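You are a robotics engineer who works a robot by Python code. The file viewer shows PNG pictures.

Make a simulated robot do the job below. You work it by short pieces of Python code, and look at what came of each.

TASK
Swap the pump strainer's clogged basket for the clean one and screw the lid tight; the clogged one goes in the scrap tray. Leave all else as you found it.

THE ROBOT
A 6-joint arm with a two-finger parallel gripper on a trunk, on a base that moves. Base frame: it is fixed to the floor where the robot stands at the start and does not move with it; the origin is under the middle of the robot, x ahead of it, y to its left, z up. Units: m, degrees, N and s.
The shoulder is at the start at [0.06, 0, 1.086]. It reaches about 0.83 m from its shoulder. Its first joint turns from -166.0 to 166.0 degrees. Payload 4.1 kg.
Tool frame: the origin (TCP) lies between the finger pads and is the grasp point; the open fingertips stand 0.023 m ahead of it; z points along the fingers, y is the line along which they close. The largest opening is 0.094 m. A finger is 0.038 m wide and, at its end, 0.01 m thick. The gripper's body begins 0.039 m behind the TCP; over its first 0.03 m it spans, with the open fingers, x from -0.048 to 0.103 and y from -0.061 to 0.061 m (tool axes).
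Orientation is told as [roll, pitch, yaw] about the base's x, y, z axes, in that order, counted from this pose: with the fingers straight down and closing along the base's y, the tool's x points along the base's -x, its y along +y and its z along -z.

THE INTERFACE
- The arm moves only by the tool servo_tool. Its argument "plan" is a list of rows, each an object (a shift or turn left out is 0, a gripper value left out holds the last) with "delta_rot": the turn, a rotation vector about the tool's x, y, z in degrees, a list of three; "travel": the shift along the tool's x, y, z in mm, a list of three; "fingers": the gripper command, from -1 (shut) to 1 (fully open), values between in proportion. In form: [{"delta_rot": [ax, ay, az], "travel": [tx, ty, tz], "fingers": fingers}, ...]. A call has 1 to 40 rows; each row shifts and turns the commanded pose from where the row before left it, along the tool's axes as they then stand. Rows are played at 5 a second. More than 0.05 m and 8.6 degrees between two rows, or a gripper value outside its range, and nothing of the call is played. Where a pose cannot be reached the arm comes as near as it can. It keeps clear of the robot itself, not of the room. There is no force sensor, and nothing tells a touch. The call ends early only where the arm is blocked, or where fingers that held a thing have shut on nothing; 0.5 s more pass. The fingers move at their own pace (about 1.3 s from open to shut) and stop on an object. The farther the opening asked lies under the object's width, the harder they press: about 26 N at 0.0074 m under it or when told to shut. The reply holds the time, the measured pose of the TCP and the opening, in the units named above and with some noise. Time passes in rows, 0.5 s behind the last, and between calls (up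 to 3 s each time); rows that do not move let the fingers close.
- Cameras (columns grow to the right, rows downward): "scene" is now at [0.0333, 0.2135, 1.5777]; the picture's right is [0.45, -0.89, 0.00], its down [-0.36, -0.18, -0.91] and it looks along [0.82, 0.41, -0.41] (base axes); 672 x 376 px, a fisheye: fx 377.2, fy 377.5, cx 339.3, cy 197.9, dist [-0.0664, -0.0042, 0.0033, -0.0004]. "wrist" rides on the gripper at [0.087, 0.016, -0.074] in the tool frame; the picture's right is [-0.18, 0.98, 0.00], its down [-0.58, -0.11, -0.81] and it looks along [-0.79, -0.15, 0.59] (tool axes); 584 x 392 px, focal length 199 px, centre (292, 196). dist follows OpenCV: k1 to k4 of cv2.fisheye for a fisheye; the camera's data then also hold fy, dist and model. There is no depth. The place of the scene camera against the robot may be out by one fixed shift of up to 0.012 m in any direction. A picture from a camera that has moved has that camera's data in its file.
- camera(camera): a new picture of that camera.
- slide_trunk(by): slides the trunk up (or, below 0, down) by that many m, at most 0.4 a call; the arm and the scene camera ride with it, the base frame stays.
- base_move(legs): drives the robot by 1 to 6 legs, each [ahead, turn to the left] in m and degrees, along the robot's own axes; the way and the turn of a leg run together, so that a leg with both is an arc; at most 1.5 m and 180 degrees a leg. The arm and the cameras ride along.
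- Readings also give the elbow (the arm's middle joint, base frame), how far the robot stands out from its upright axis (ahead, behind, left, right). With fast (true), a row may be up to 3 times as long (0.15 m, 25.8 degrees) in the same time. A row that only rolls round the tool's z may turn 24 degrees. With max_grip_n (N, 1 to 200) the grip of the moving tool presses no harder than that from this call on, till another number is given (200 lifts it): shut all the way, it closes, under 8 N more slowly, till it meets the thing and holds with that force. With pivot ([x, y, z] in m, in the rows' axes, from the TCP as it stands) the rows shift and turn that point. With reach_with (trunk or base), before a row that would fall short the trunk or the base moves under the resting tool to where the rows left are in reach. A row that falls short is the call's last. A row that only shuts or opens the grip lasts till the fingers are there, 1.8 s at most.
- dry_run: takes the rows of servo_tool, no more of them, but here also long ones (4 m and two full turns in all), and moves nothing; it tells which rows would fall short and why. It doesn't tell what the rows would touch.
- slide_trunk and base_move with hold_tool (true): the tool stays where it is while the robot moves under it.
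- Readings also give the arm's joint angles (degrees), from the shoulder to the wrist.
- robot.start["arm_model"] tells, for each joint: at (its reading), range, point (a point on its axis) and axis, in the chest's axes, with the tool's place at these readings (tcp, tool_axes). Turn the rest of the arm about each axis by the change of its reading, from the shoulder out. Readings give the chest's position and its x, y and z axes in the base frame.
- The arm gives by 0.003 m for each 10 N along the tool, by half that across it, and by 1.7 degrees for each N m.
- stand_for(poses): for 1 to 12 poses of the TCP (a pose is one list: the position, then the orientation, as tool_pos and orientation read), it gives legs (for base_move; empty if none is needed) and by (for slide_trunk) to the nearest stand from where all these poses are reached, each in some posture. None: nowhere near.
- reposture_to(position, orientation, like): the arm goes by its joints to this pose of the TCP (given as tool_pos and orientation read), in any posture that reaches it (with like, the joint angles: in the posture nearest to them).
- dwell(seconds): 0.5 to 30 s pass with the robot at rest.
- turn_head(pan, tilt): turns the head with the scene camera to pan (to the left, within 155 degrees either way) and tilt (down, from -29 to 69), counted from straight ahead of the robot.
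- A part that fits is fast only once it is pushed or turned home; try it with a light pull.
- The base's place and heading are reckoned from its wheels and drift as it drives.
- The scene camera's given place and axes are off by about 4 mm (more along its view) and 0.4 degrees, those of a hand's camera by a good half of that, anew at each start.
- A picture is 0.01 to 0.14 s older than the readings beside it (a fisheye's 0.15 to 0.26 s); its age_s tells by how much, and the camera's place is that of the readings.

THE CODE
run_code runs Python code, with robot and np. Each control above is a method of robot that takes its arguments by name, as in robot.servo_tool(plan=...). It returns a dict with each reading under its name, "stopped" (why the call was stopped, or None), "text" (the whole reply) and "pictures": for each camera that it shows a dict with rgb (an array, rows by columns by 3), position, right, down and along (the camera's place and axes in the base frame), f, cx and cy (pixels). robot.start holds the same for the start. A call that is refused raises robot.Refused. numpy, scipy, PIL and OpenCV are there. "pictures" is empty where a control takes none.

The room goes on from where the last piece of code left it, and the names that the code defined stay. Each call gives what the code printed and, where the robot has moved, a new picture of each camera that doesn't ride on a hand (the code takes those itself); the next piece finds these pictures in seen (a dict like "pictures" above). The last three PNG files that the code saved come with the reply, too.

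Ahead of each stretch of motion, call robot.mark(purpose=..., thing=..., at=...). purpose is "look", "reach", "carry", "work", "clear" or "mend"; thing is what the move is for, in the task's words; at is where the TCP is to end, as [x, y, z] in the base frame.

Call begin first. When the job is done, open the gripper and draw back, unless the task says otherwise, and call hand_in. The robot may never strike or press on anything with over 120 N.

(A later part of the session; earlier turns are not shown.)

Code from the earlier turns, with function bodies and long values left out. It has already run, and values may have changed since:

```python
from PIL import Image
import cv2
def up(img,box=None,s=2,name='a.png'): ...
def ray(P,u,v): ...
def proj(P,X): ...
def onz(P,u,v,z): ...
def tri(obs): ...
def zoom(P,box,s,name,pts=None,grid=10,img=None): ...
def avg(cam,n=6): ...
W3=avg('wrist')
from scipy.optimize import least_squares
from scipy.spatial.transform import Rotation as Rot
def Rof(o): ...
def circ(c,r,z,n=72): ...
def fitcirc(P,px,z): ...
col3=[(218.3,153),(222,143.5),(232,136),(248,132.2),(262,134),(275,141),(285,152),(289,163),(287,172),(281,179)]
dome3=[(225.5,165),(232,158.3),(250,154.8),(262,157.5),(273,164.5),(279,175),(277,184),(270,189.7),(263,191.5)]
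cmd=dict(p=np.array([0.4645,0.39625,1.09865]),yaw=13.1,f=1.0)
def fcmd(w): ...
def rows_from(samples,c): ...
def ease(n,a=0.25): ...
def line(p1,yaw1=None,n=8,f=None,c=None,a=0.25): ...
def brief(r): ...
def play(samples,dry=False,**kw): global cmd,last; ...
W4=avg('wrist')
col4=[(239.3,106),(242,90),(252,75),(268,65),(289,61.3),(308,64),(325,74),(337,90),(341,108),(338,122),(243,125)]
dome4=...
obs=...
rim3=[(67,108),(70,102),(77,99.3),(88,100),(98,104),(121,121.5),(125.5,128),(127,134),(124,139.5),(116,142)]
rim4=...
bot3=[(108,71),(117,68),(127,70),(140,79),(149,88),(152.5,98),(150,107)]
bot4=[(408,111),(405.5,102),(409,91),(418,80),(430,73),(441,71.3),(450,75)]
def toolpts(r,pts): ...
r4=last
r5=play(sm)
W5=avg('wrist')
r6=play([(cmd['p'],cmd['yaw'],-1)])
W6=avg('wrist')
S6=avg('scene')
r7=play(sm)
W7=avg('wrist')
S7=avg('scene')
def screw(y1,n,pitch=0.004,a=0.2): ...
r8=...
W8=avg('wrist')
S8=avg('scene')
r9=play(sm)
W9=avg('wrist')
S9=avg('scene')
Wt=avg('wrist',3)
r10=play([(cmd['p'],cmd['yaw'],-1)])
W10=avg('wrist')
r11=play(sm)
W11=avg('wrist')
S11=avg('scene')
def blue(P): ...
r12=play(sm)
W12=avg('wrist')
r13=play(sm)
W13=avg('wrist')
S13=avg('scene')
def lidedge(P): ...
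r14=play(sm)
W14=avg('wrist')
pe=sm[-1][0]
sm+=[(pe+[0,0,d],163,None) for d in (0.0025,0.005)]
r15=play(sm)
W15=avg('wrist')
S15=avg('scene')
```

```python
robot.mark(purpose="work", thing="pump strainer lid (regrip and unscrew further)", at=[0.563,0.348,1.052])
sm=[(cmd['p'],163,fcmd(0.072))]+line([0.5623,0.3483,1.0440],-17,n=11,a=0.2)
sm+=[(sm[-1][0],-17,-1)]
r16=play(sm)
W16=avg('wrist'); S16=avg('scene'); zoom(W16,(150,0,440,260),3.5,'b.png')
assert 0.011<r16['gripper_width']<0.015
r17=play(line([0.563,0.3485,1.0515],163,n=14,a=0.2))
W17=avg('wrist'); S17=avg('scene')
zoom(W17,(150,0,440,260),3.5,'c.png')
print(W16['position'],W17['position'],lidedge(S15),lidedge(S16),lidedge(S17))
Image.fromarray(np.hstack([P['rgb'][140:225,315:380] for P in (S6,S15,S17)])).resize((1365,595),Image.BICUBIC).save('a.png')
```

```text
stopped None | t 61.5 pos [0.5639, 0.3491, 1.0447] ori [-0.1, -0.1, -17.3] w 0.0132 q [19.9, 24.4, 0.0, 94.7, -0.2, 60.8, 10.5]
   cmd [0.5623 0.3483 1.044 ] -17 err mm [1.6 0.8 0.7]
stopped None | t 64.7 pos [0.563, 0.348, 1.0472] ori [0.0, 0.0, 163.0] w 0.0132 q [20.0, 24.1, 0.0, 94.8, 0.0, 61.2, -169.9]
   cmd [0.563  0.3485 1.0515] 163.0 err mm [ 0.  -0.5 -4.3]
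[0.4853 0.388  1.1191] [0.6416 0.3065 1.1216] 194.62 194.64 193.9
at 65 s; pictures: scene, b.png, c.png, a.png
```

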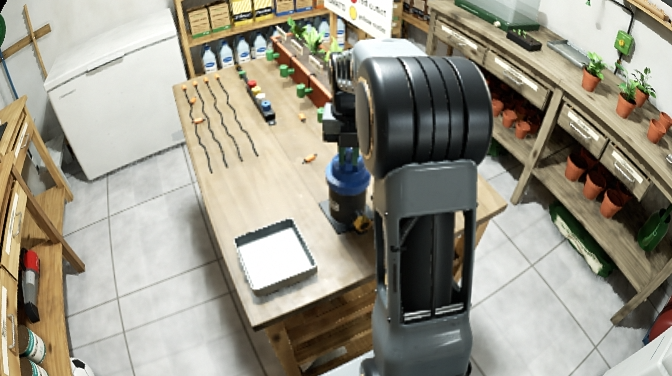

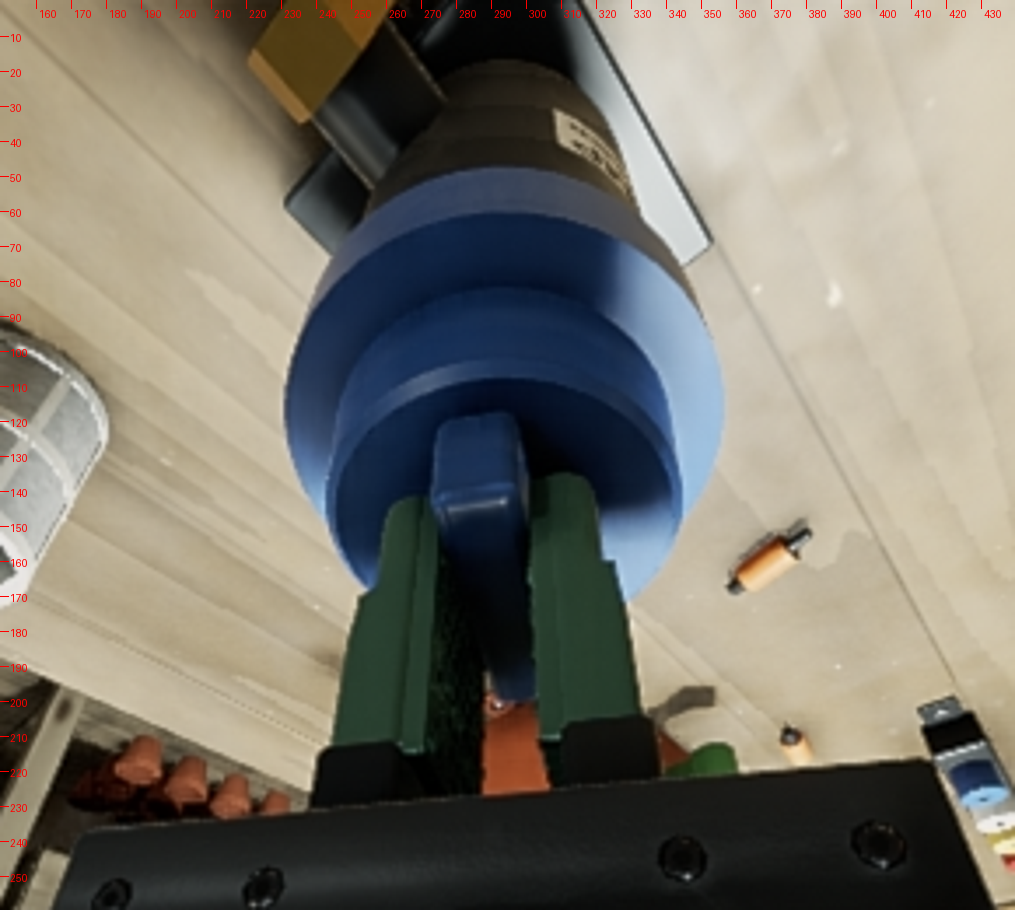

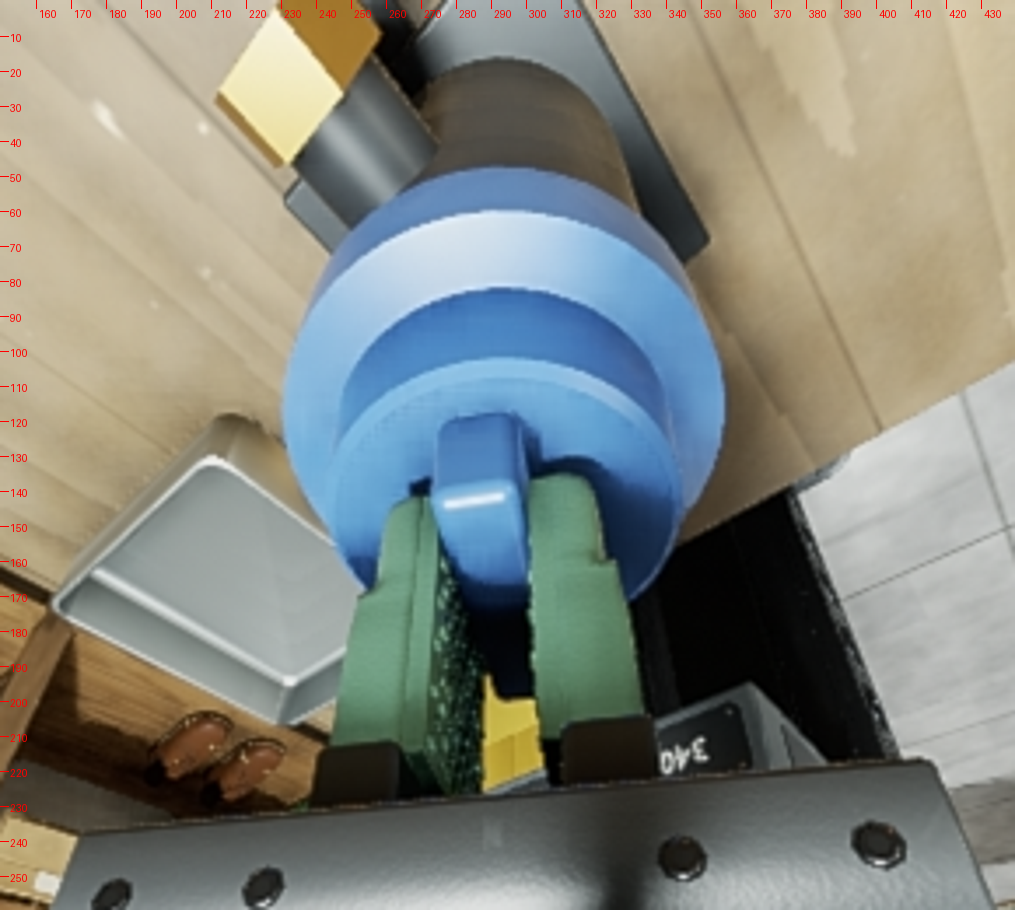

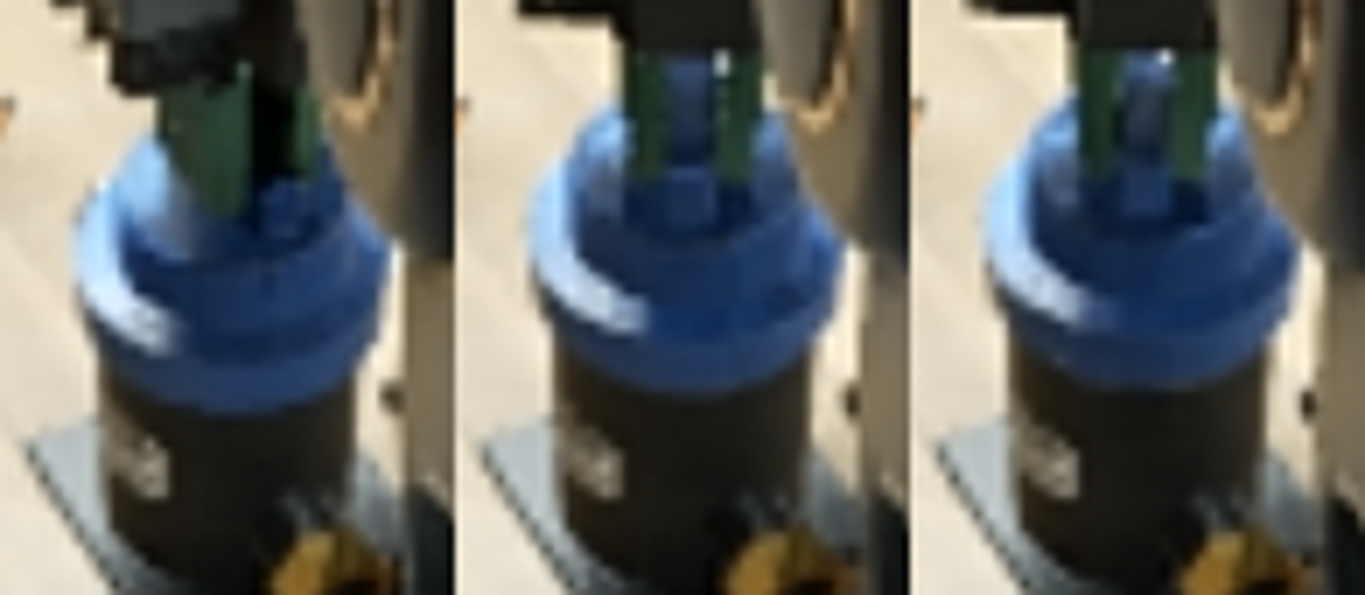

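```python
def unstroke(z):
    robot.mark(purpose="work", thing="pump strainer lid (regrip and unscrew further)", at=[0.563,0.348,round(z+0.008,3)])
    sm=[(cmd['p'],163,fcmd(0.072))]+line([0.5623,0.3483,z],-17,n=11,a=0.2)
    sm+=[(sm[-1][0],-17,-1)]
    ra=play(sm)
    Wa=avg('wrist'); Sa=avg('scene'); zoom(Wa,(150,0,440,260),3.5,'b.png')
    assert 0.011<ra['gripper_width']<0.015
    rb=play(line([0.563,0.3485,z+0.0075],163,n=14,a=0.2))
    Wb=avg('wrist'); Sb=avg('scene')
    zoom(Wb,(150,0,440,260),3.5,'c.png')
    print(Wa['position'],Wb['position'],lidedge(Sa),lidedge(Sb))
    Image.fromarray(np.hstack([P['rgb'][140:225,315:380] for P in (S6,Sa,Sb)])).resize((1365,595),Image.BICUBIC).save('a.png')
    return ra,Wa,Sa,rb,Wb,Sb
r18,W18,S18,r19,W19,S19=unstroke(1.046)
```

```text
stopped None | t 69.6 pos [0.5632, 0.3479, 1.0472] ori [-0.1, 0.2, -17.4] w 0.013 q [20.0, 24.3, 0.0, 94.6, 0.1, 61.3, 10.5]
   cmd [0.5623 0.3483 1.046 ] -17 err mm [ 0.9 -0.4  1.2]
stopped None | t 72.9 pos [0.5648, 0.3482, 1.0544] ori [0.0, 0.1, 163.0] w 0.0132 q [19.9, 23.9, 0.0, 93.8, 0.0, 62.2, -169.8]
   cmd [0.563  0.3485 1.0535] 163.0 err mm [ 1.8 -0.3  0.9]
[0.4847 0.3899 1.1217] [0.6413 0.3061 1.1306] 193.82 190.88
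at 73 s; pictures: scene, b.png, c.png, a.png
```

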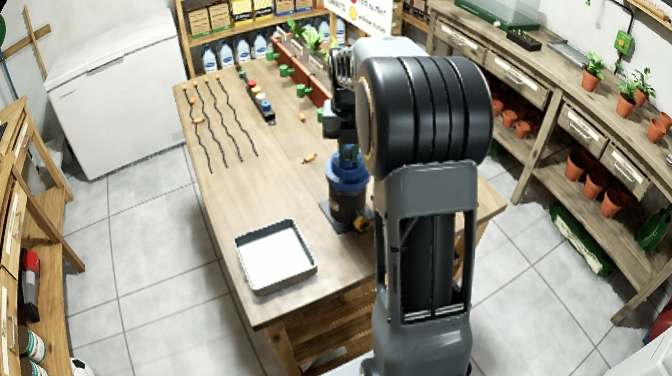

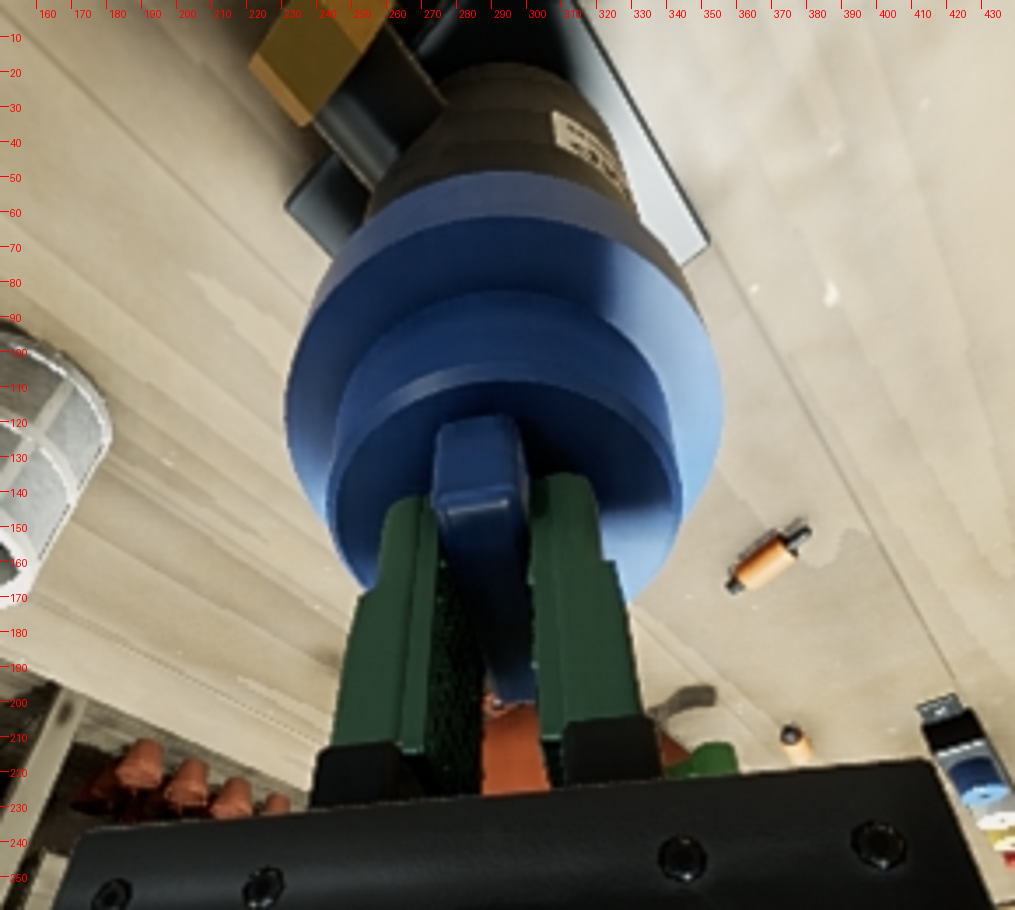

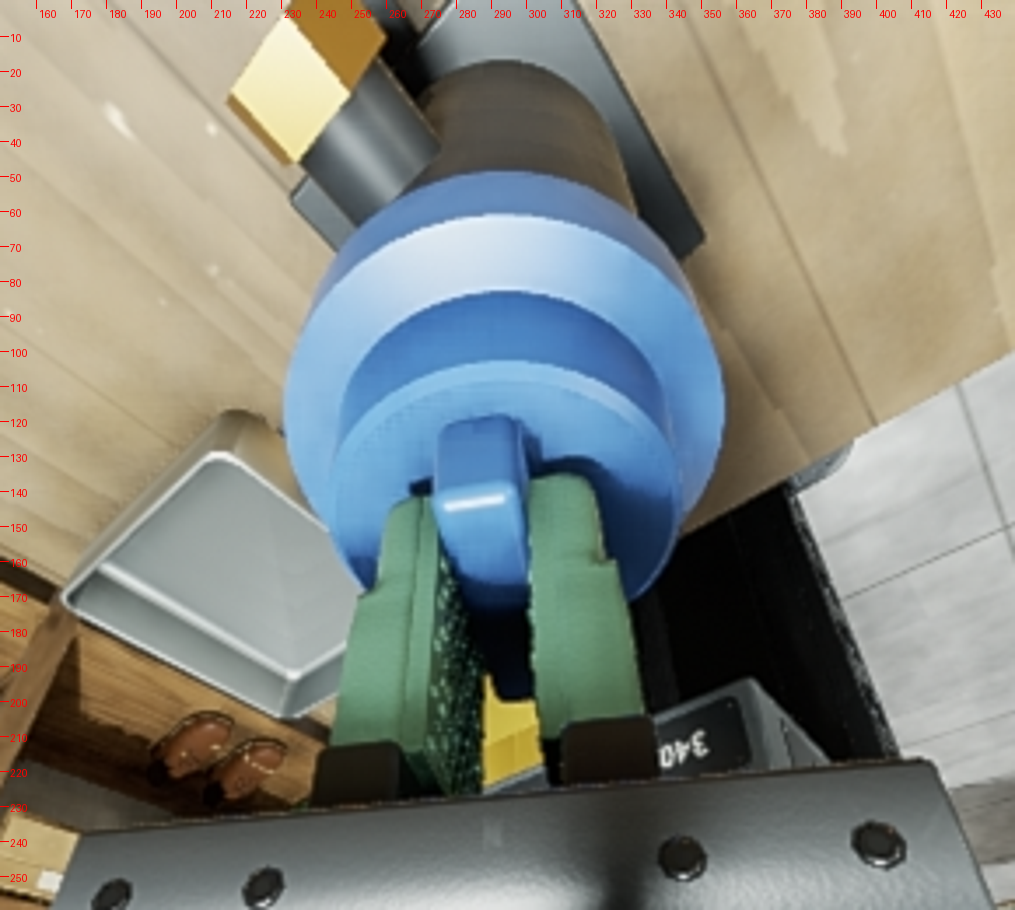

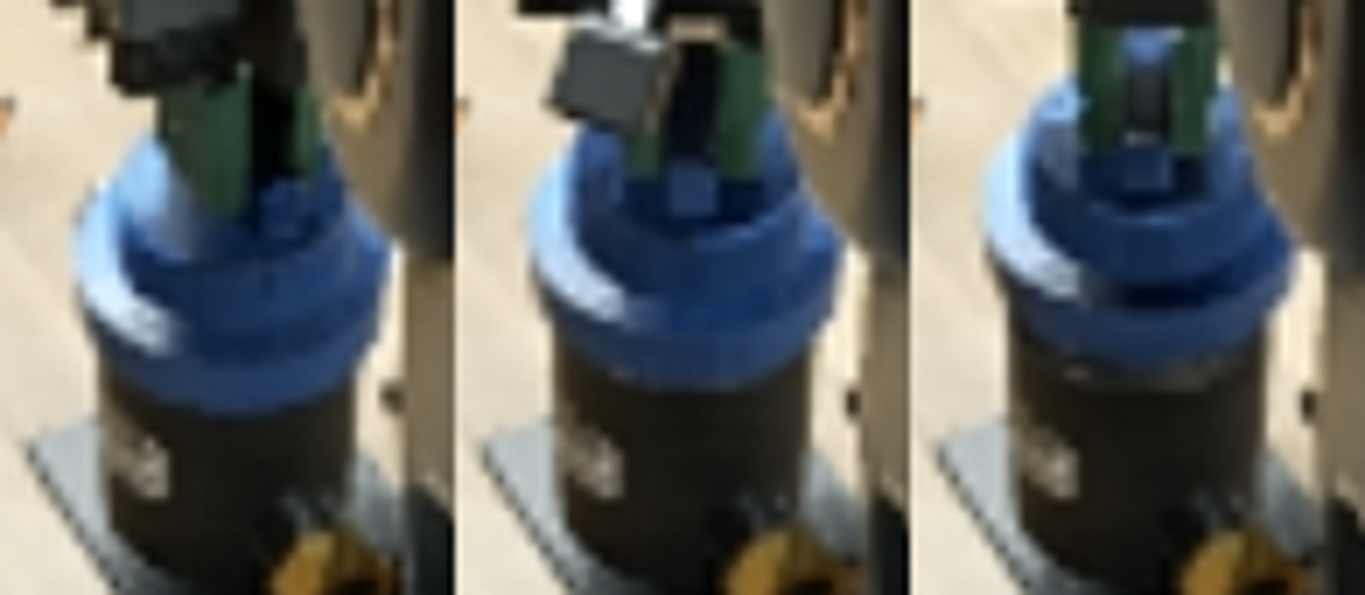

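```python
def adj(P,dt,dr,dp=np.zeros(3),dq=np.zeros(3)):
    C=np.c_[P['right'],P['down'],P['along']]; U,_,Vt=np.linalg.svd(C); C=U@Vt
    Q=dict(P); Q['position']=np.array(P['position'])+C@dt+dp
    C=Rot.from_rotvec(dq).as_matrix()@C@Rot.from_rotvec(dr).as_matrix()
    Q['right'],Q['down'],Q['along']=C.T; return Q
views=dict(W3=W3,W4=W4,W6=W6,W7=W7,W8=W8,W9=W9,W10=W10)
plate={'W3':[((-1,-1),222,92),((-1,1),283.5,80),((1,1),294.5,135)],'W4':[((1,1),239.3,31),((1,-1),326.5,7.5)],'W8':[((-1,-1),233,23.5)],'W10':[((-1,1),230.3,59.5),((1,1),353,70.5)],'W9':[((1,-1),229.5,61),((-1,-1),352.3,71.5)],'W7':[((1,-1),354,24.5)]}
col6=[(230.3,115),(235,94),(250,74.5),(270,63.5),(293,60.3),(318,64.5),(340,78),(353,98),(356.5,116),(353,133),(234,133)]
dome6=[(243,142),(250,121),(268,106.5),(293,102),(318,106.5),(336,119),(344.5,140),(339,160),(249,162)]
circs={'W3':[('c',col3,0),('d',dome3,0),('b',[(232,128),(240,123.5),(251,122),(264,124),(275,130)],0),('rim',rim3,0),('bot',bot3,0)],
       'W4':[('c',col4,0),('d',dome4,0),('b',[(262,59),(275,53),(289,51),(305,53.3),(318,59.5)],0),('rim',rim4,0),('bot',bot4,0)],
       'W6':[('c',col6,0),('d',dome6,0),('b',[(262,55),(277,49.3),(293,47.5),(310,49.8),(325,56)],0)],
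       'W8':[('c',col6,.002),('d',dome6,.002)],'W9':[('c',col6,.0037),('d',dome6,.0037)],'W7':[('c',col6,.0003),('d',dome6,.0003)]}
names=list(views)
def res(x):
    dt,dr=x[:3],x[3:6]; cx,cy,zp,hs,ph,zc,Rc,zd,Rd,zb,bx,by,zr,Rr,zt,Rb=x[6:22]
    out=[dt/np.array([.0025,.0025,.004]),dr/np.radians(.25)]
    for i,n in enumerate(names):
        e=x[22+6*i:28+6*i]; out+=[e[:3]/.0007,e[3:]/np.radians(.1)]
        P=adj(views[n],dt,dr,e[:3],e[3:])
        for (a,b),u,v in plate.get(n,[]):
            X=[cx+hs*(a*np.cos(ph)-b*np.sin(ph)),cy+hs*(a*np.sin(ph)+b*np.cos(ph)),zp]
            out.append((proj(P,X)[0]-[u,v])/0.7)
        for k,px,dz in circs.get(n,[]):
            c0,z,R={'c':((cx,cy),zc,Rc),'d':((cx,cy),zd,Rd),'b':((cx,cy),zb,Rc),'rim':((bx,by),zr,Rr),'bot':((bx,by),zt,Rb)}[k]
            X=np.array([onz(P,u,v,z+dz) for u,v in px]); d=np.linalg.norm(X[0]-P['position'])
            out.append((np.linalg.norm(X[:,:2]-c0,axis=1)-R)/(0.6*d/199))
    return np.concatenate(out)
x0=np.r_[np.zeros(6),.563,.348,.878,.046,.22,.9855,.045,1.009,.0335,.968,.532,.157,.955,.029,.874,.029,np.zeros(6*len(names))]
sol=least_squares(res,x0,x_scale=0.001)
sd=np.sqrt(np.diag(np.linalg.inv(sol.jac.T@sol.jac)))
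print('rms',np.sqrt(np.mean(sol.fun**2)))
print('dt mm',(sol.x[:3]*1e3).round(1),(sd[:3]*1e3).round(1),'dr',np.degrees(sol.x[3:6]).round(2))
for n,v,s_ in zip('cx cy zp hs ph zc Rc zd Rd zb bx by zr Rr zt Rb'.split(),sol.x[6:22],sd[6:22]): print(n,round(v,4),round(s_,4))
DT,DR=sol.x[:3].copy(),sol.x[3:6].copy()
cal=lambda P: adj(P,DT,DR)
print('orange',onz(cal(W10),369.5,161,0.878),'planter',onz(cal(W8),203,201,0.873),onz(cal(W8),244,196.5,0.873))
```

```text
rms 9.451412745641822
dt mm [  2.7  -3.9 -15.8] [0.6 2.3 2.1] dr [ 0.74 -0.16  0.52]
cx 0.5667 0.0003
cy 0.343 0.0003
zp 0.8721 0.0036
hs 0.0455 0.0005
ph 0.5151 0.0057
zc 0.9738 0.0031
Rc 0.0511 0.0005
zd 0.9998 0.003
Rd 0.0378 0.0004
zb 0.9551 0.0031
bx 0.5334 0.001
by 0.1327 0.0019
zr 0.9408 0.0033
Rr 0.0319 0.0004
zt 0.8519 0.0038
Rb 0.0322 0.0006
orange [0.73565476 0.4046248  0.878     ] planter [0.80406916 0.16508571 0.873     ] [0.78831123 0.25425713 0.873     ]
at 73 s; pictures: none, as the robot has not moved
```

```python
plate['W10']=[((-1,-1),230.3,59.5),((1,1),353,70.5)]; plate['W9']=[((1,1),229.5,61),((-1,-1),352.3,71.5)]
sol=least_squares(res,x0,x_scale=0.001)
sd=np.sqrt(np.diag(np.linalg.inv(sol.jac.T@sol.jac)))
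print('rms',np.sqrt(np.mean(sol.fun**2)))
print('dt mm',(sol.x[:3]*1e3).round(1),(sd[:3]*1e3).round(1),'dr',np.degrees(sol.x[3:6]).round(2))
for n,v,s_ in zip('cx cy zp hs ph zc Rc zd Rd zb bx by zr Rr zt Rb'.split(),sol.x[6:22],sd[6:22]): print(n,round(v,4),round(s_,4))
DT,DR=sol.x[:3].copy(),sol.x[3:6].copy()
print('orange',onz(cal(W10),369.5,161,0.878),'planter',onz(cal(W8),203,201,0.873),onz(cal(W8),244,196.5,0.873))
for z in (0.90,0.92,0.94): print('near nut',onz(cal(W3),241,79.5,z),'far nut',onz(cal(W9),208,31,z))
print(tri([(cal(W4),257.5,4),(cal(W9),209,30)]), tri([(cal(W4),263.5,32),(cal(W9),230,51)]))
```

```text
rms 0.506567861680783
dt mm [-1.  -1.3 -4.6] [0.6 2.3 2. ] dr [ 0.15 -0.01 -0.03]
cx 0.5636 0.0003
cy 0.3475 0.0003
zp 0.8692 0.0036
hs 0.0484 0.0005
ph 0.2229 0.0052
zc 0.9806 0.003
Rc 0.0469 0.0004
zd 1.0046 0.0029
Rd 0.0348 0.0003
zb 0.96 0.0031
bx 0.532 0.0009
by 0.1496 0.0017
zr 0.949 0.0032
Rr 0.03 0.0003
zt 0.865 0.0037
Rb 0.0302 0.0005
orange [0.74157972 0.39599427 0.878     ] planter [0.81883443 0.16273996 0.873     ] [0.80141839 0.25210834 0.873     ]
near nut [0.49418463 0.32893575 0.9       ] far nut [0.63235862 0.39477149 0.9       ]
near nut [0.48539479 0.33338319 0.92      ] far nut [0.63369704 0.38653149 0.92      ]
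near nut [0.47660495 0.33783062 0.94      ] far nut [0.63503546 0.37829149 0.94      ]
(array([0.63600756, 0.37278297, 0.95079704]), [0.0002, 0.0002]) (array([0.61942343, 0.37009034, 0.94734666]), [0.0004, 0.0004])
at 73 s; pictures: none, as the robot has not moved
```

```python
def intool(P,r):
    R=Rof(r['orientation']); Q=dict(P); Q['position']=R.T@(np.array(P['position'])-np.array(r['tool_pos']))
    for k in ['right','down','along']: Q[k]=R.T@np.array(P[k])
    return Q
prs=[(W4,r4),(W5,r5),(W6,r6),(W7,r7),(W8,r8),(W9,r9),(W10,r10),(W11,r11),(W12,r12),(W13,r13),(W14,r14),(W15,r15),(W16,r16),(W17,r17),(W18,r18),(W19,r19)]
Ts=[intool(*a) for a in prs]; T0=dict(Ts[0])
for k in ['position','right','down','along']: T0[k]=np.mean([t[k] for t in Ts],0)
print(T0['position'],np.std([t['position'] for t in Ts],0))
TC=cal(T0); print(TC['position'])
fo=[(.0498,(246.3,145),(332.3,131.2)),(.0721,(229.7,148.3),(352.2,128.7)),(.0939,(213.5,151),(371.5,126))]
def rf(q): return np.concatenate([np.r_[proj(TC,[q[0],q[1]-w/2-q[3],q[2]])[0]-a,proj(TC,[q[0],q[1]+w/2+q[3],q[2]])[0]-b] for w,a,b in fo])
s_=least_squares(rf,[.015,0,.023,0]); print(s_.x.round(4),s_.fun.round(1), np.sqrt(np.diag(np.linalg.inv(s_.jac.T@s_.jac)))*0.4)
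```

```text
[ 0.08697668  0.01638091 -0.07473412] [0.00093009 0.00111625 0.00078391]
[ 0.09160291  0.01626125 -0.07638264]
[ 0.017  -0.0002  0.0229  0.0016] [-0.   0.3  0.1  0.7 -0.2 -0.5 -0.2  0.2  0.1 -0.7  0.2 -0.1] [0.00081879 0.0002025  0.00108895 0.00042386]
at 73 s; pictures: none, as the robot has not moved
```

```python
def via(pts,n,rad=0.03,yaw1=None,yspan=(0,1),f=None,fat=0,a=0.3,c=None):
    c=c or cmd; P=[c['p'].copy()]+[np.array(q,float) for q in pts]; D=[P[0]]
    for i in range(1,len(P)-1):
        u=P[i-1]-P[i]; v=P[i+1]-P[i]; lu,lv=np.linalg.norm(u),np.linalg.norm(v)
        A=P[i]+u/lu*min(rad,lu/2); B=P[i]+v/lv*min(rad,lv/2)
        for t in np.linspace(0,1,15): D.append((1-t)**2*A+2*t*(1-t)*P[i]+t*t*B)
    D.append(P[-1]); D=np.array(D); L=np.r_[0,np.cumsum(np.linalg.norm(np.diff(D,axis=0),axis=1))]
    yaw1=c['yaw'] if yaw1 is None else yaw1; out=[]
    for i,s in enumerate(ease(n,a)):
        q=np.array([np.interp(s*L[-1],L,D[:,k]) for k in range(3)])
        t=np.clip(((i+1)/n-yspan[0])/(yspan[1]-yspan[0]),0,1); t=0.5*t+0.5*(3*t*t-2*t**3)
        out.append((q,c['yaw']+(yaw1-c['yaw'])*t,f if i>=fat else None))
    return out
LID=np.array([0.616,0.539])
robot.mark(purpose="carry", thing="pump strainer lid (set aside on the table)", at=[0.616,0.539,0.941])
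sm=via([[0.563,0.3485,1.125],[*LID,1.11],[*LID,0.947]],n=20,rad=0.03)
r20=play(sm)
W20=avg('wrist'); S20=avg('scene')
zoom(W20,(0,0,584,392),2.2,'a.png',grid=50)
zoom(S20,(230,130,400,250),7,'b.png')
```

```text
stopped None | t 77.1 pos [0.6162, 0.538, 0.9477] ori [0.0, 0.0, 162.9] w 0.0132 q [-1.2, 44.0, 0.0, 80.4, -0.1, 55.6, -148.4]
   cmd [0.616 0.539 0.947] 163.0 err mm [ 0.2 -1.   0.7]
at 77 s; pictures: scene, a.png, b.png
```

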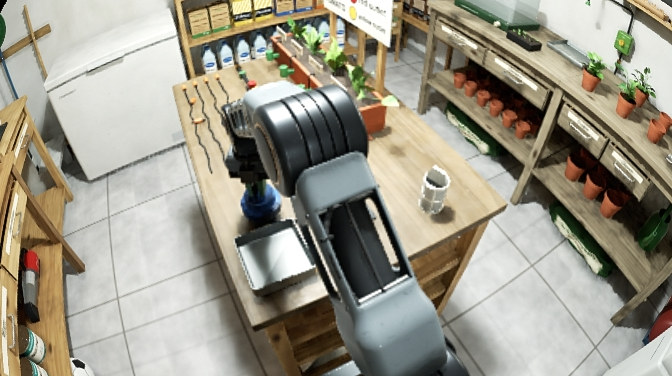

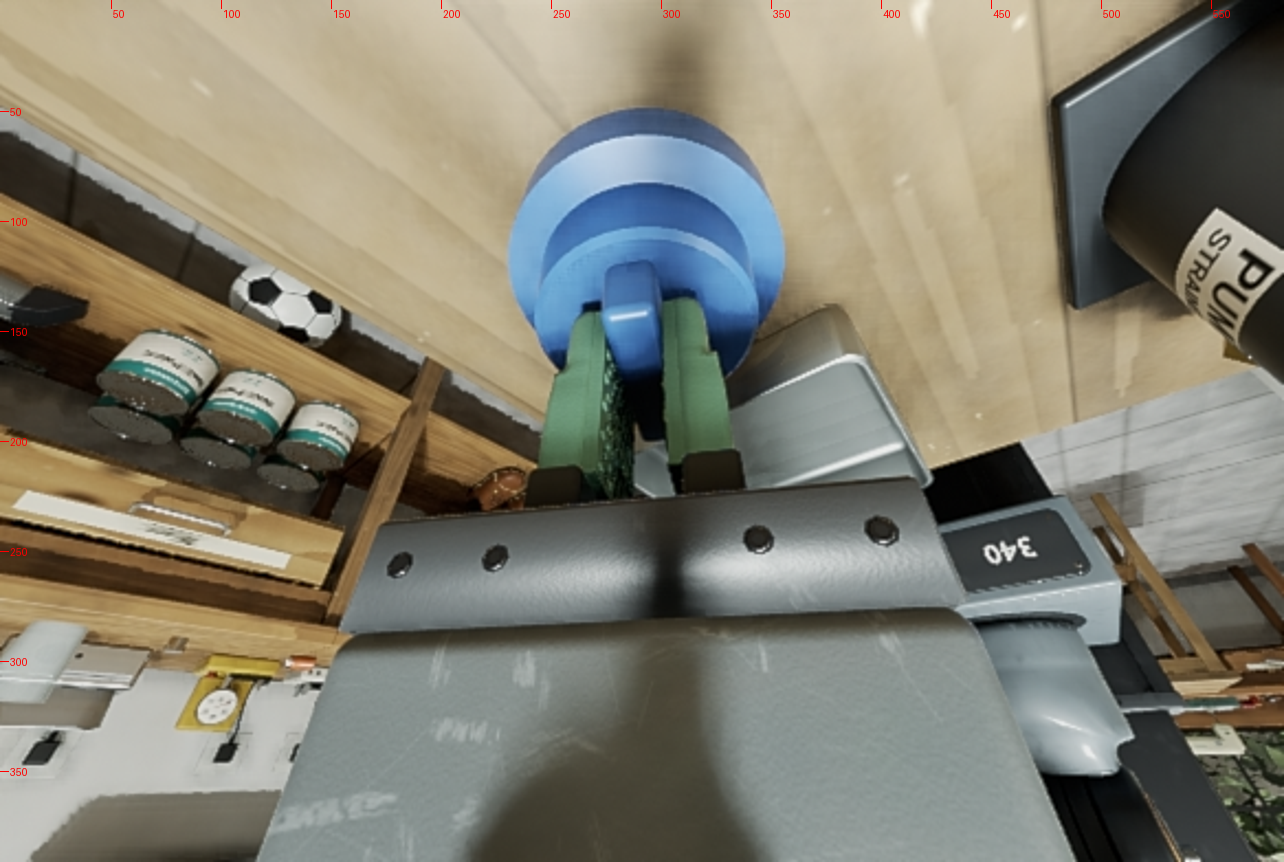

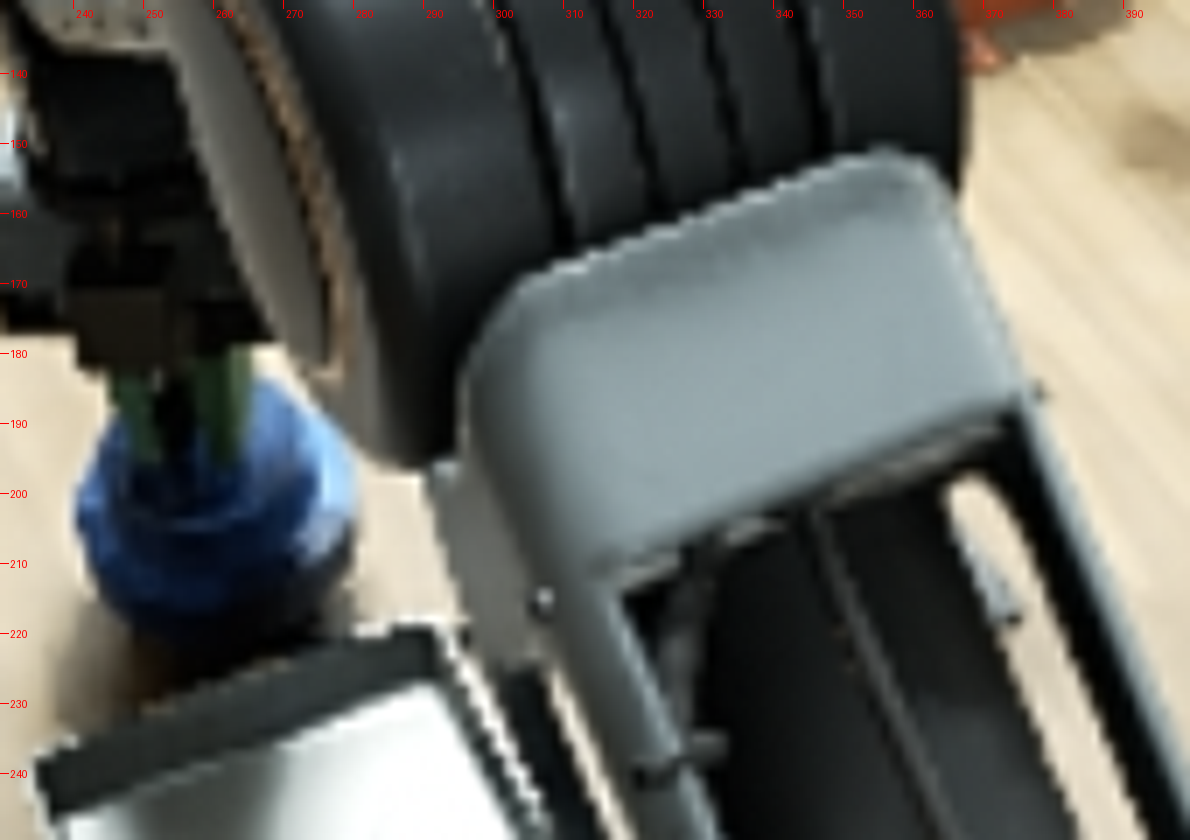

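```python
print(tri([(cal(W20),483,48.5),(cal(W4),239.3,31),(cal(W3),294.5,135),(cal(W10),353,70.5)]))
zoom(W20,(465,30,525,150),8,'a.png',grid=5)
r21=play([([*LID,z],163,None) for z in (0.9435,0.9405,0.9385)])
W21=avg('wrist'); print(W21['position'])
zoom(W21,(150,0,440,260),3.5,'b.png')
```

```text
(array([0.60009919, 0.4054671 , 0.86817526]), [0.0007, 0.0007, 0.0011, 0.0003])
stopped None | t 78.1 pos [0.6167, 0.5387, 0.9375] ori [0.0, 0.0, 162.9] w 0.0132 q [-1.3, 44.8, 0.0, 80.5, -0.1, 54.6, -148.4]
   cmd [0.616  0.539  0.9385] 163 err mm [ 0.7 -0.3 -1. ]
[0.6961 0.4974 1.0142]
at 78 s; pictures: scene, a.png, b.png
```

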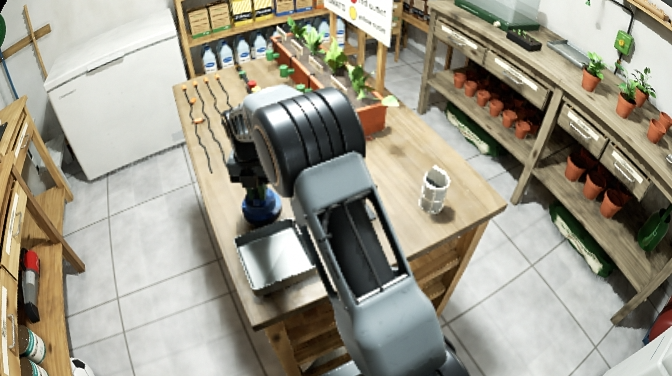

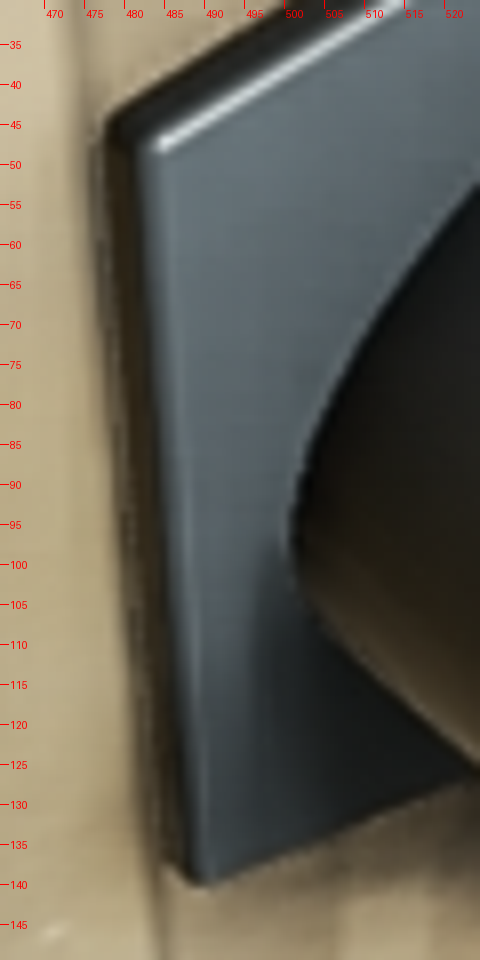

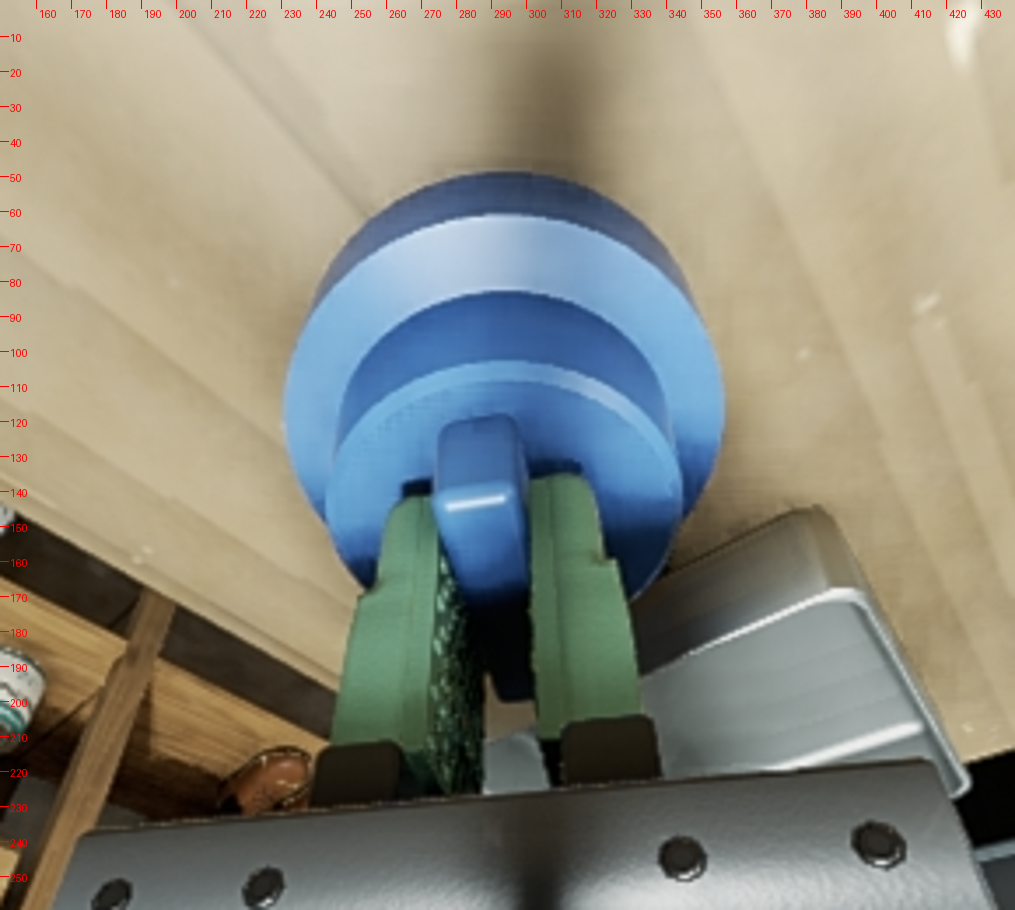

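```python
r22=play([([*LID,z],163,None) for z in (0.937,0.9355)])
W22=avg('wrist'); print(W22['position'])
def shift(A,B,box):
    a=cv2.cvtColor(A['rgb'],cv2.COLOR_RGB2GRAY).astype(np.float32); b=cv2.cvtColor(B['rgb'],cv2.COLOR_RGB2GRAY).astype(np.float32)
    m=25; x0,y0,x1,y1=box; X0,Y0=max(0,x0-m),max(0,y0-m)
    R=cv2.matchTemplate(b[Y0:y1+m,X0:x1+m],a[y0:y1,x0:x1],cv2.TM_CCOEFF_NORMED); j,i=np.unravel_index(R.argmax(),R.shape)
    f=lambda l,c,r:0.5*(l-r)/(l-2*c+r)
    return np.round([X0+i+f(*R[j,i-1:i+2])-x0,Y0+j+f(*R[j-1:j+2,i])-y0,R.max()],2)
print('8.5 mm:',shift(W20,W21,(468,30,500,62)),' 3 mm:',shift(W21,W22,(478,35,510,67)))
```

```text
stopped None | t 78.8 pos [0.6181, 0.5393, 0.9368] ori [0.0, 0.1, 162.9] w 0.0132 q [-1.3, 45.0, 0.0, 80.6, -0.1, 54.3, -148.4]
   cmd [0.616  0.539  0.9355] 163 err mm [2.1 0.3 1.3]
[0.6966 0.4956 1.0118]
8.5 mm: [7.95 4.91 0.99]  3 mm: [1.55 1.58 0.98]
at 79 s; pictures: scene
```

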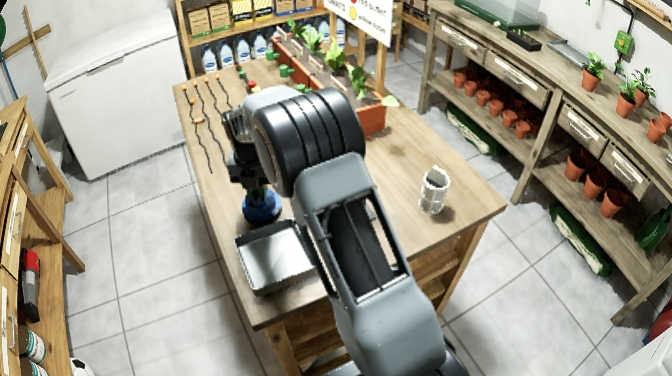

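```python
robot.mark(purpose="clear", thing="pump strainer lid", at=[0.616,0.539,0.99])
r23=play([(cmd['p'],163,fcmd(0.04))])
W23=avg('wrist'); print('lid shift on release',shift(W22,W23,(235,40,350,115)))
robot.mark(purpose="reach", thing="clogged basket", at=[0.563,0.348,1.0])
r24=play(via([[*LID,1.02],[0.60,0.475,1.07]],n=8,rad=0.04))
W24=avg('wrist')
zoom(W24,(0,0,584,392),2.2,'a.png',grid=50)
u,v=proj(cal(W24),[0.5636,0.3475,0.975])[0].astype(int)
zoom(W24,(u-70,v-65,u+70,v+55),8,'b.png')
```

```text
stopped None | t 79.5 pos [0.618, 0.5394, 0.9367] ori [0.0, 0.1, 162.9] w 0.04 q [-1.3, 45.0, 0.0, 80.6, -0.1, 54.3, -148.3]
   cmd [0.616  0.539  0.9355] 163 err mm [2.  0.4 1.2]
lid shift on release [0.09 0.05 1.  ]
stopped None | t 81.6 pos [0.5999, 0.4741, 1.0695] ori [0.0, 0.1, 162.9] w 0.04 q [5.3, 29.7, 0.0, 82.2, 0.0, 68.0, -154.9]
   cmd [0.6   0.475 1.07 ] 163.0 err mm [-0.1 -0.9 -0.5]
at 82 s; pictures: scene, a.png, b.png
```

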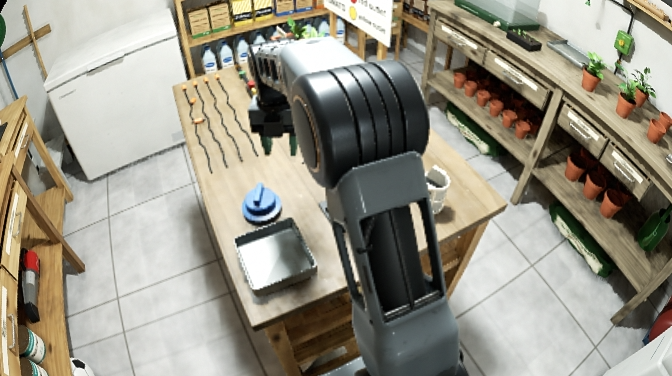

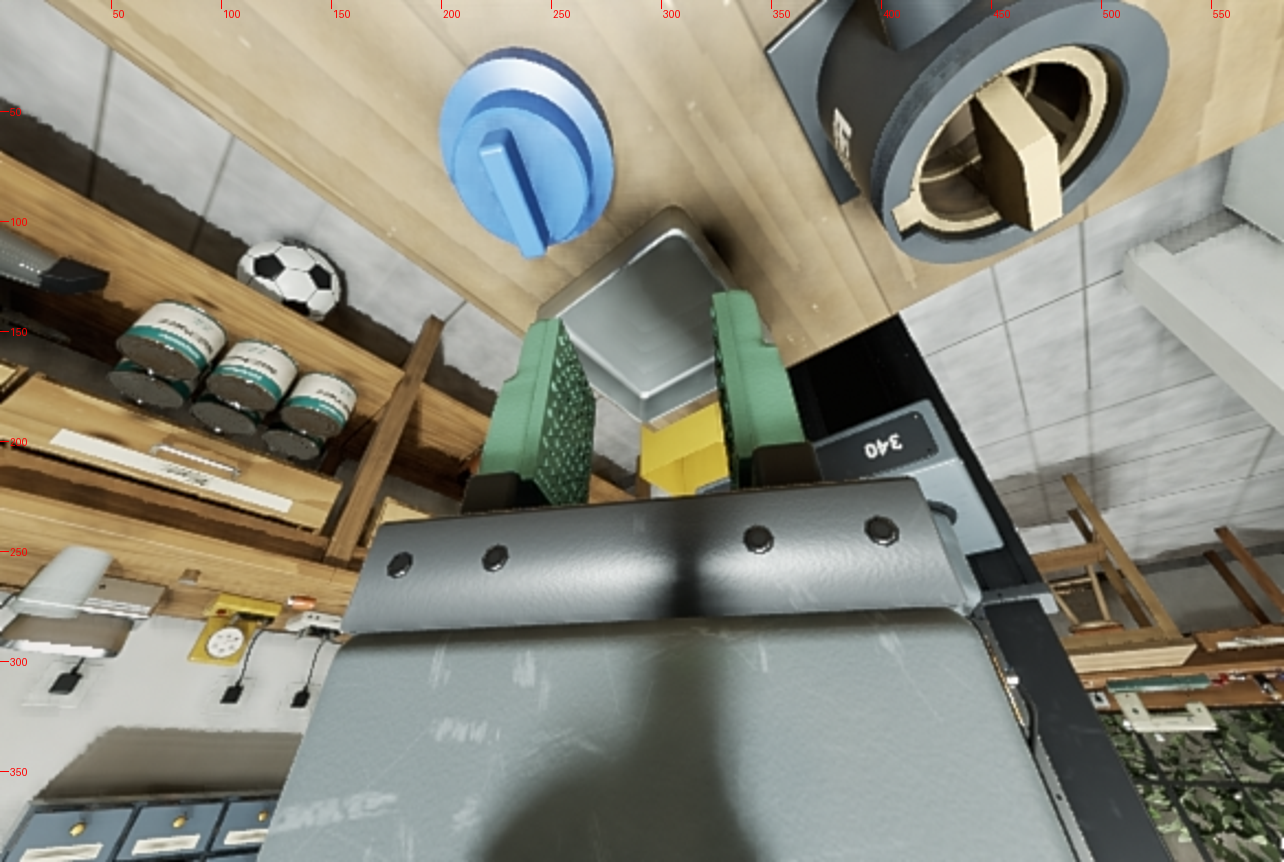

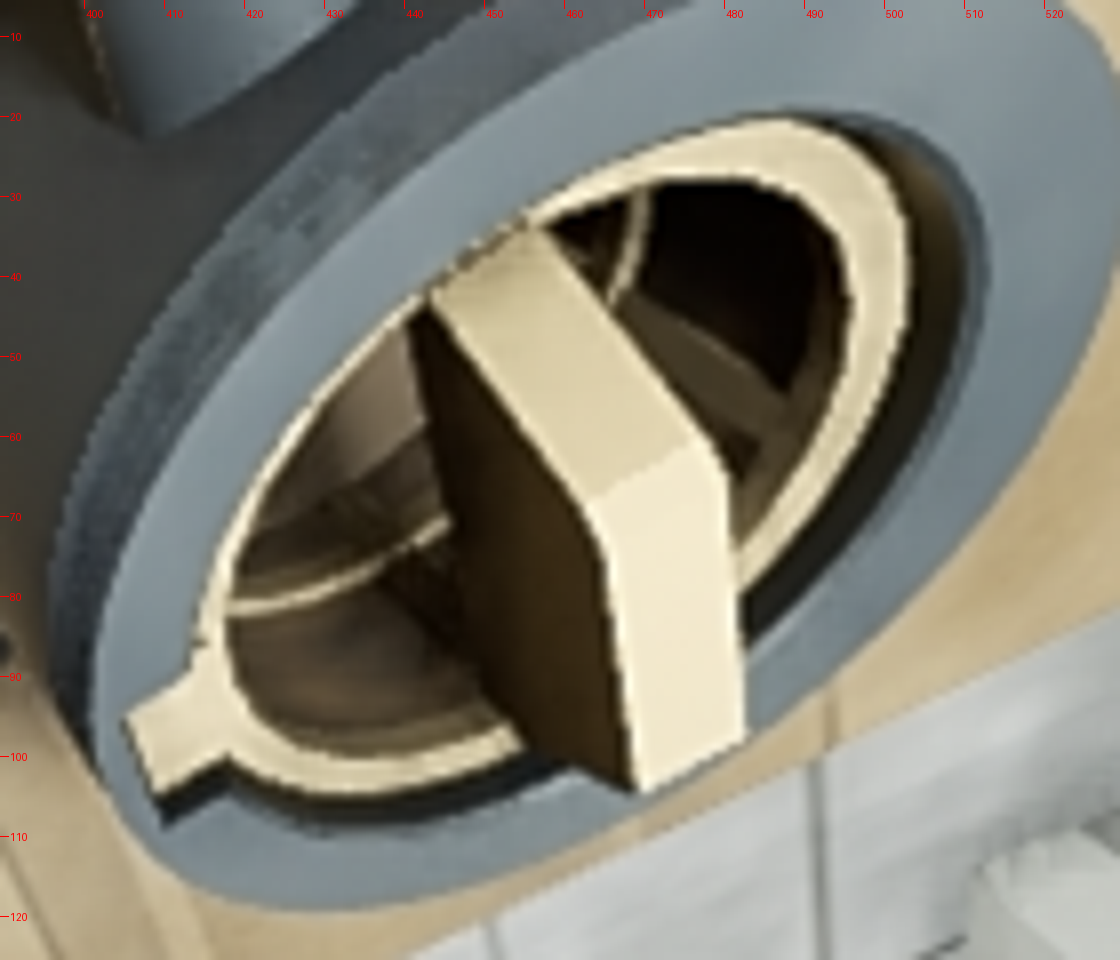

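```python
P=cal(W24)
hout=[(401,95),(405,73),(418,50),(440,28),(465,11),(524,10),(530,26),(526,46),(513,68),(495,90),(470,107.5),(450,116),(430,119.3),(413,116),(404,107)]
hin=[(414,82),(421,65),(435,47),(462,28),(487,19),(503,22),(512,33),(511,52),(502,70),(488,86),(455,104),(436,109.5),(423,108)]
brim=[(485,20),(496,24),(503,36),(501,51),(493,66),(484,77),(450,101),(435,105),(423,103)]
for z in (0.965,0.97,0.975): print(z,fitcirc(P,hout,z),fitcirc(P,hin,z),fitcirc(P,brim,z))
def quad(P,px,z):
    c=np.array([onz(P,u,v,z) for u,v in px]); d=(c[2]+c[3]-c[0]-c[1])/2
    return c.mean(0).round(4),round(np.linalg.norm(d),4),round(np.linalg.norm(c[0]-c[1]),4),round(np.degrees(np.arctan2(d[1],d[0])),1)
for z in (0.995,1.0): print(z,quad(P,[(469.7,104.8),(482.8,97.8),(479,60.5),(464,68.5)],z))
t=np.array([onz(P,u,v,0.97) for u,v in [(405,95.3),(408.8,104.8),(418,99.7)]]); print(t, np.degrees(np.arctan2(*(t[:2,:2].mean(0)-[.5636,.3475])[::-1])))
for k in ['f1','f2','f3','f4','t1','t2']: print(k,tri([(cal(a),u,v) for a,u,v in obs[k]]))
```

```text
0.965 (array([0.5565, 0.3442, 0.0435]), 0.00048) (array([0.557 , 0.3436, 0.0337]), 0.00087) (array([0.5616, 0.3476, 0.0307]), 0.00019)
0.97 (array([0.56  , 0.3466, 0.0423]), 0.00046) (array([0.5605, 0.346 , 0.0328]), 0.00084) (array([0.565 , 0.3499, 0.0298]), 0.00019)
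0.975 (array([0.5635, 0.3491, 0.0411]), 0.00045) (array([0.564 , 0.3485, 0.0318]), 0.00082) (array([0.5684, 0.3523, 0.029 ]), 0.00018)
0.995 (array([0.563 , 0.3475, 0.995 ]), np.float64(0.0336), np.float64(0.0082), np.float64(13.2))
1.0 (array([0.567 , 0.3503, 1.    ]), np.float64(0.0325), np.float64(0.0079), np.float64(13.2))
[[0.55979948 0.38556314 0.97      ]
 [0.54863793 0.38302624 0.97      ]
 [0.55004552 0.3754824  0.97      ]] 104.30358180026197
f1 (array([0.51560465, 0.1445691 , 0.97685449]), [0.0002, 0.0002])
f2 (array([0.52077719, 0.138328  , 0.97875347]), [0.0004, 0.0004])
f3 (array([0.54220943, 0.16029202, 0.97811429]), [0.0008, 0.0008])
f4 (array([0.54728174, 0.15404652, 0.97891282]), [0.0008, 0.0008])
t1 (array([0.50736462, 0.17769898, 0.95100132]), [0.0, 0.0])
t2 (array([0.51958371, 0.18487859, 0.94989688]), [0.001, 0.001])
at 82 s; pictures: none, as the robot has not moved
```

```python
PC=np.array([0.5630,0.3483])
robot.mark(purpose="reach", thing="clogged basket", at=[0.563,0.348,1.0])
sm=via([[*PC,1.06],[*PC,1.0005]],n=28,rad=0.03,yaw1=12.9,yspan=(0,0.82),f=fcmd(0.032))
r25=play(sm)
W25=avg('wrist'); S25=avg('scene')
cc=(0.5636,0.3475)
zoom(W25,(190,50,400,250),5,'a.png')
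zoom(cal(W25),(190,50,400,250),5,'b.png',pts=[circ(cc,0.0413,0.974),circ(cc,0.030,0.9675)])
```

```text
stopped None | t 87.5 pos [0.5637, 0.3476, 1.0005] ori [0.0, 0.2, 12.8] w 0.0323 q [20.0, 28.1, 0.0, 97.3, 0.1, 54.7, -19.8]
   cmd [0.563  0.3483 1.0005] 12.9 err mm [ 0.7 -0.7  0. ]
at 88 s; pictures: scene, a.png, b.png
```

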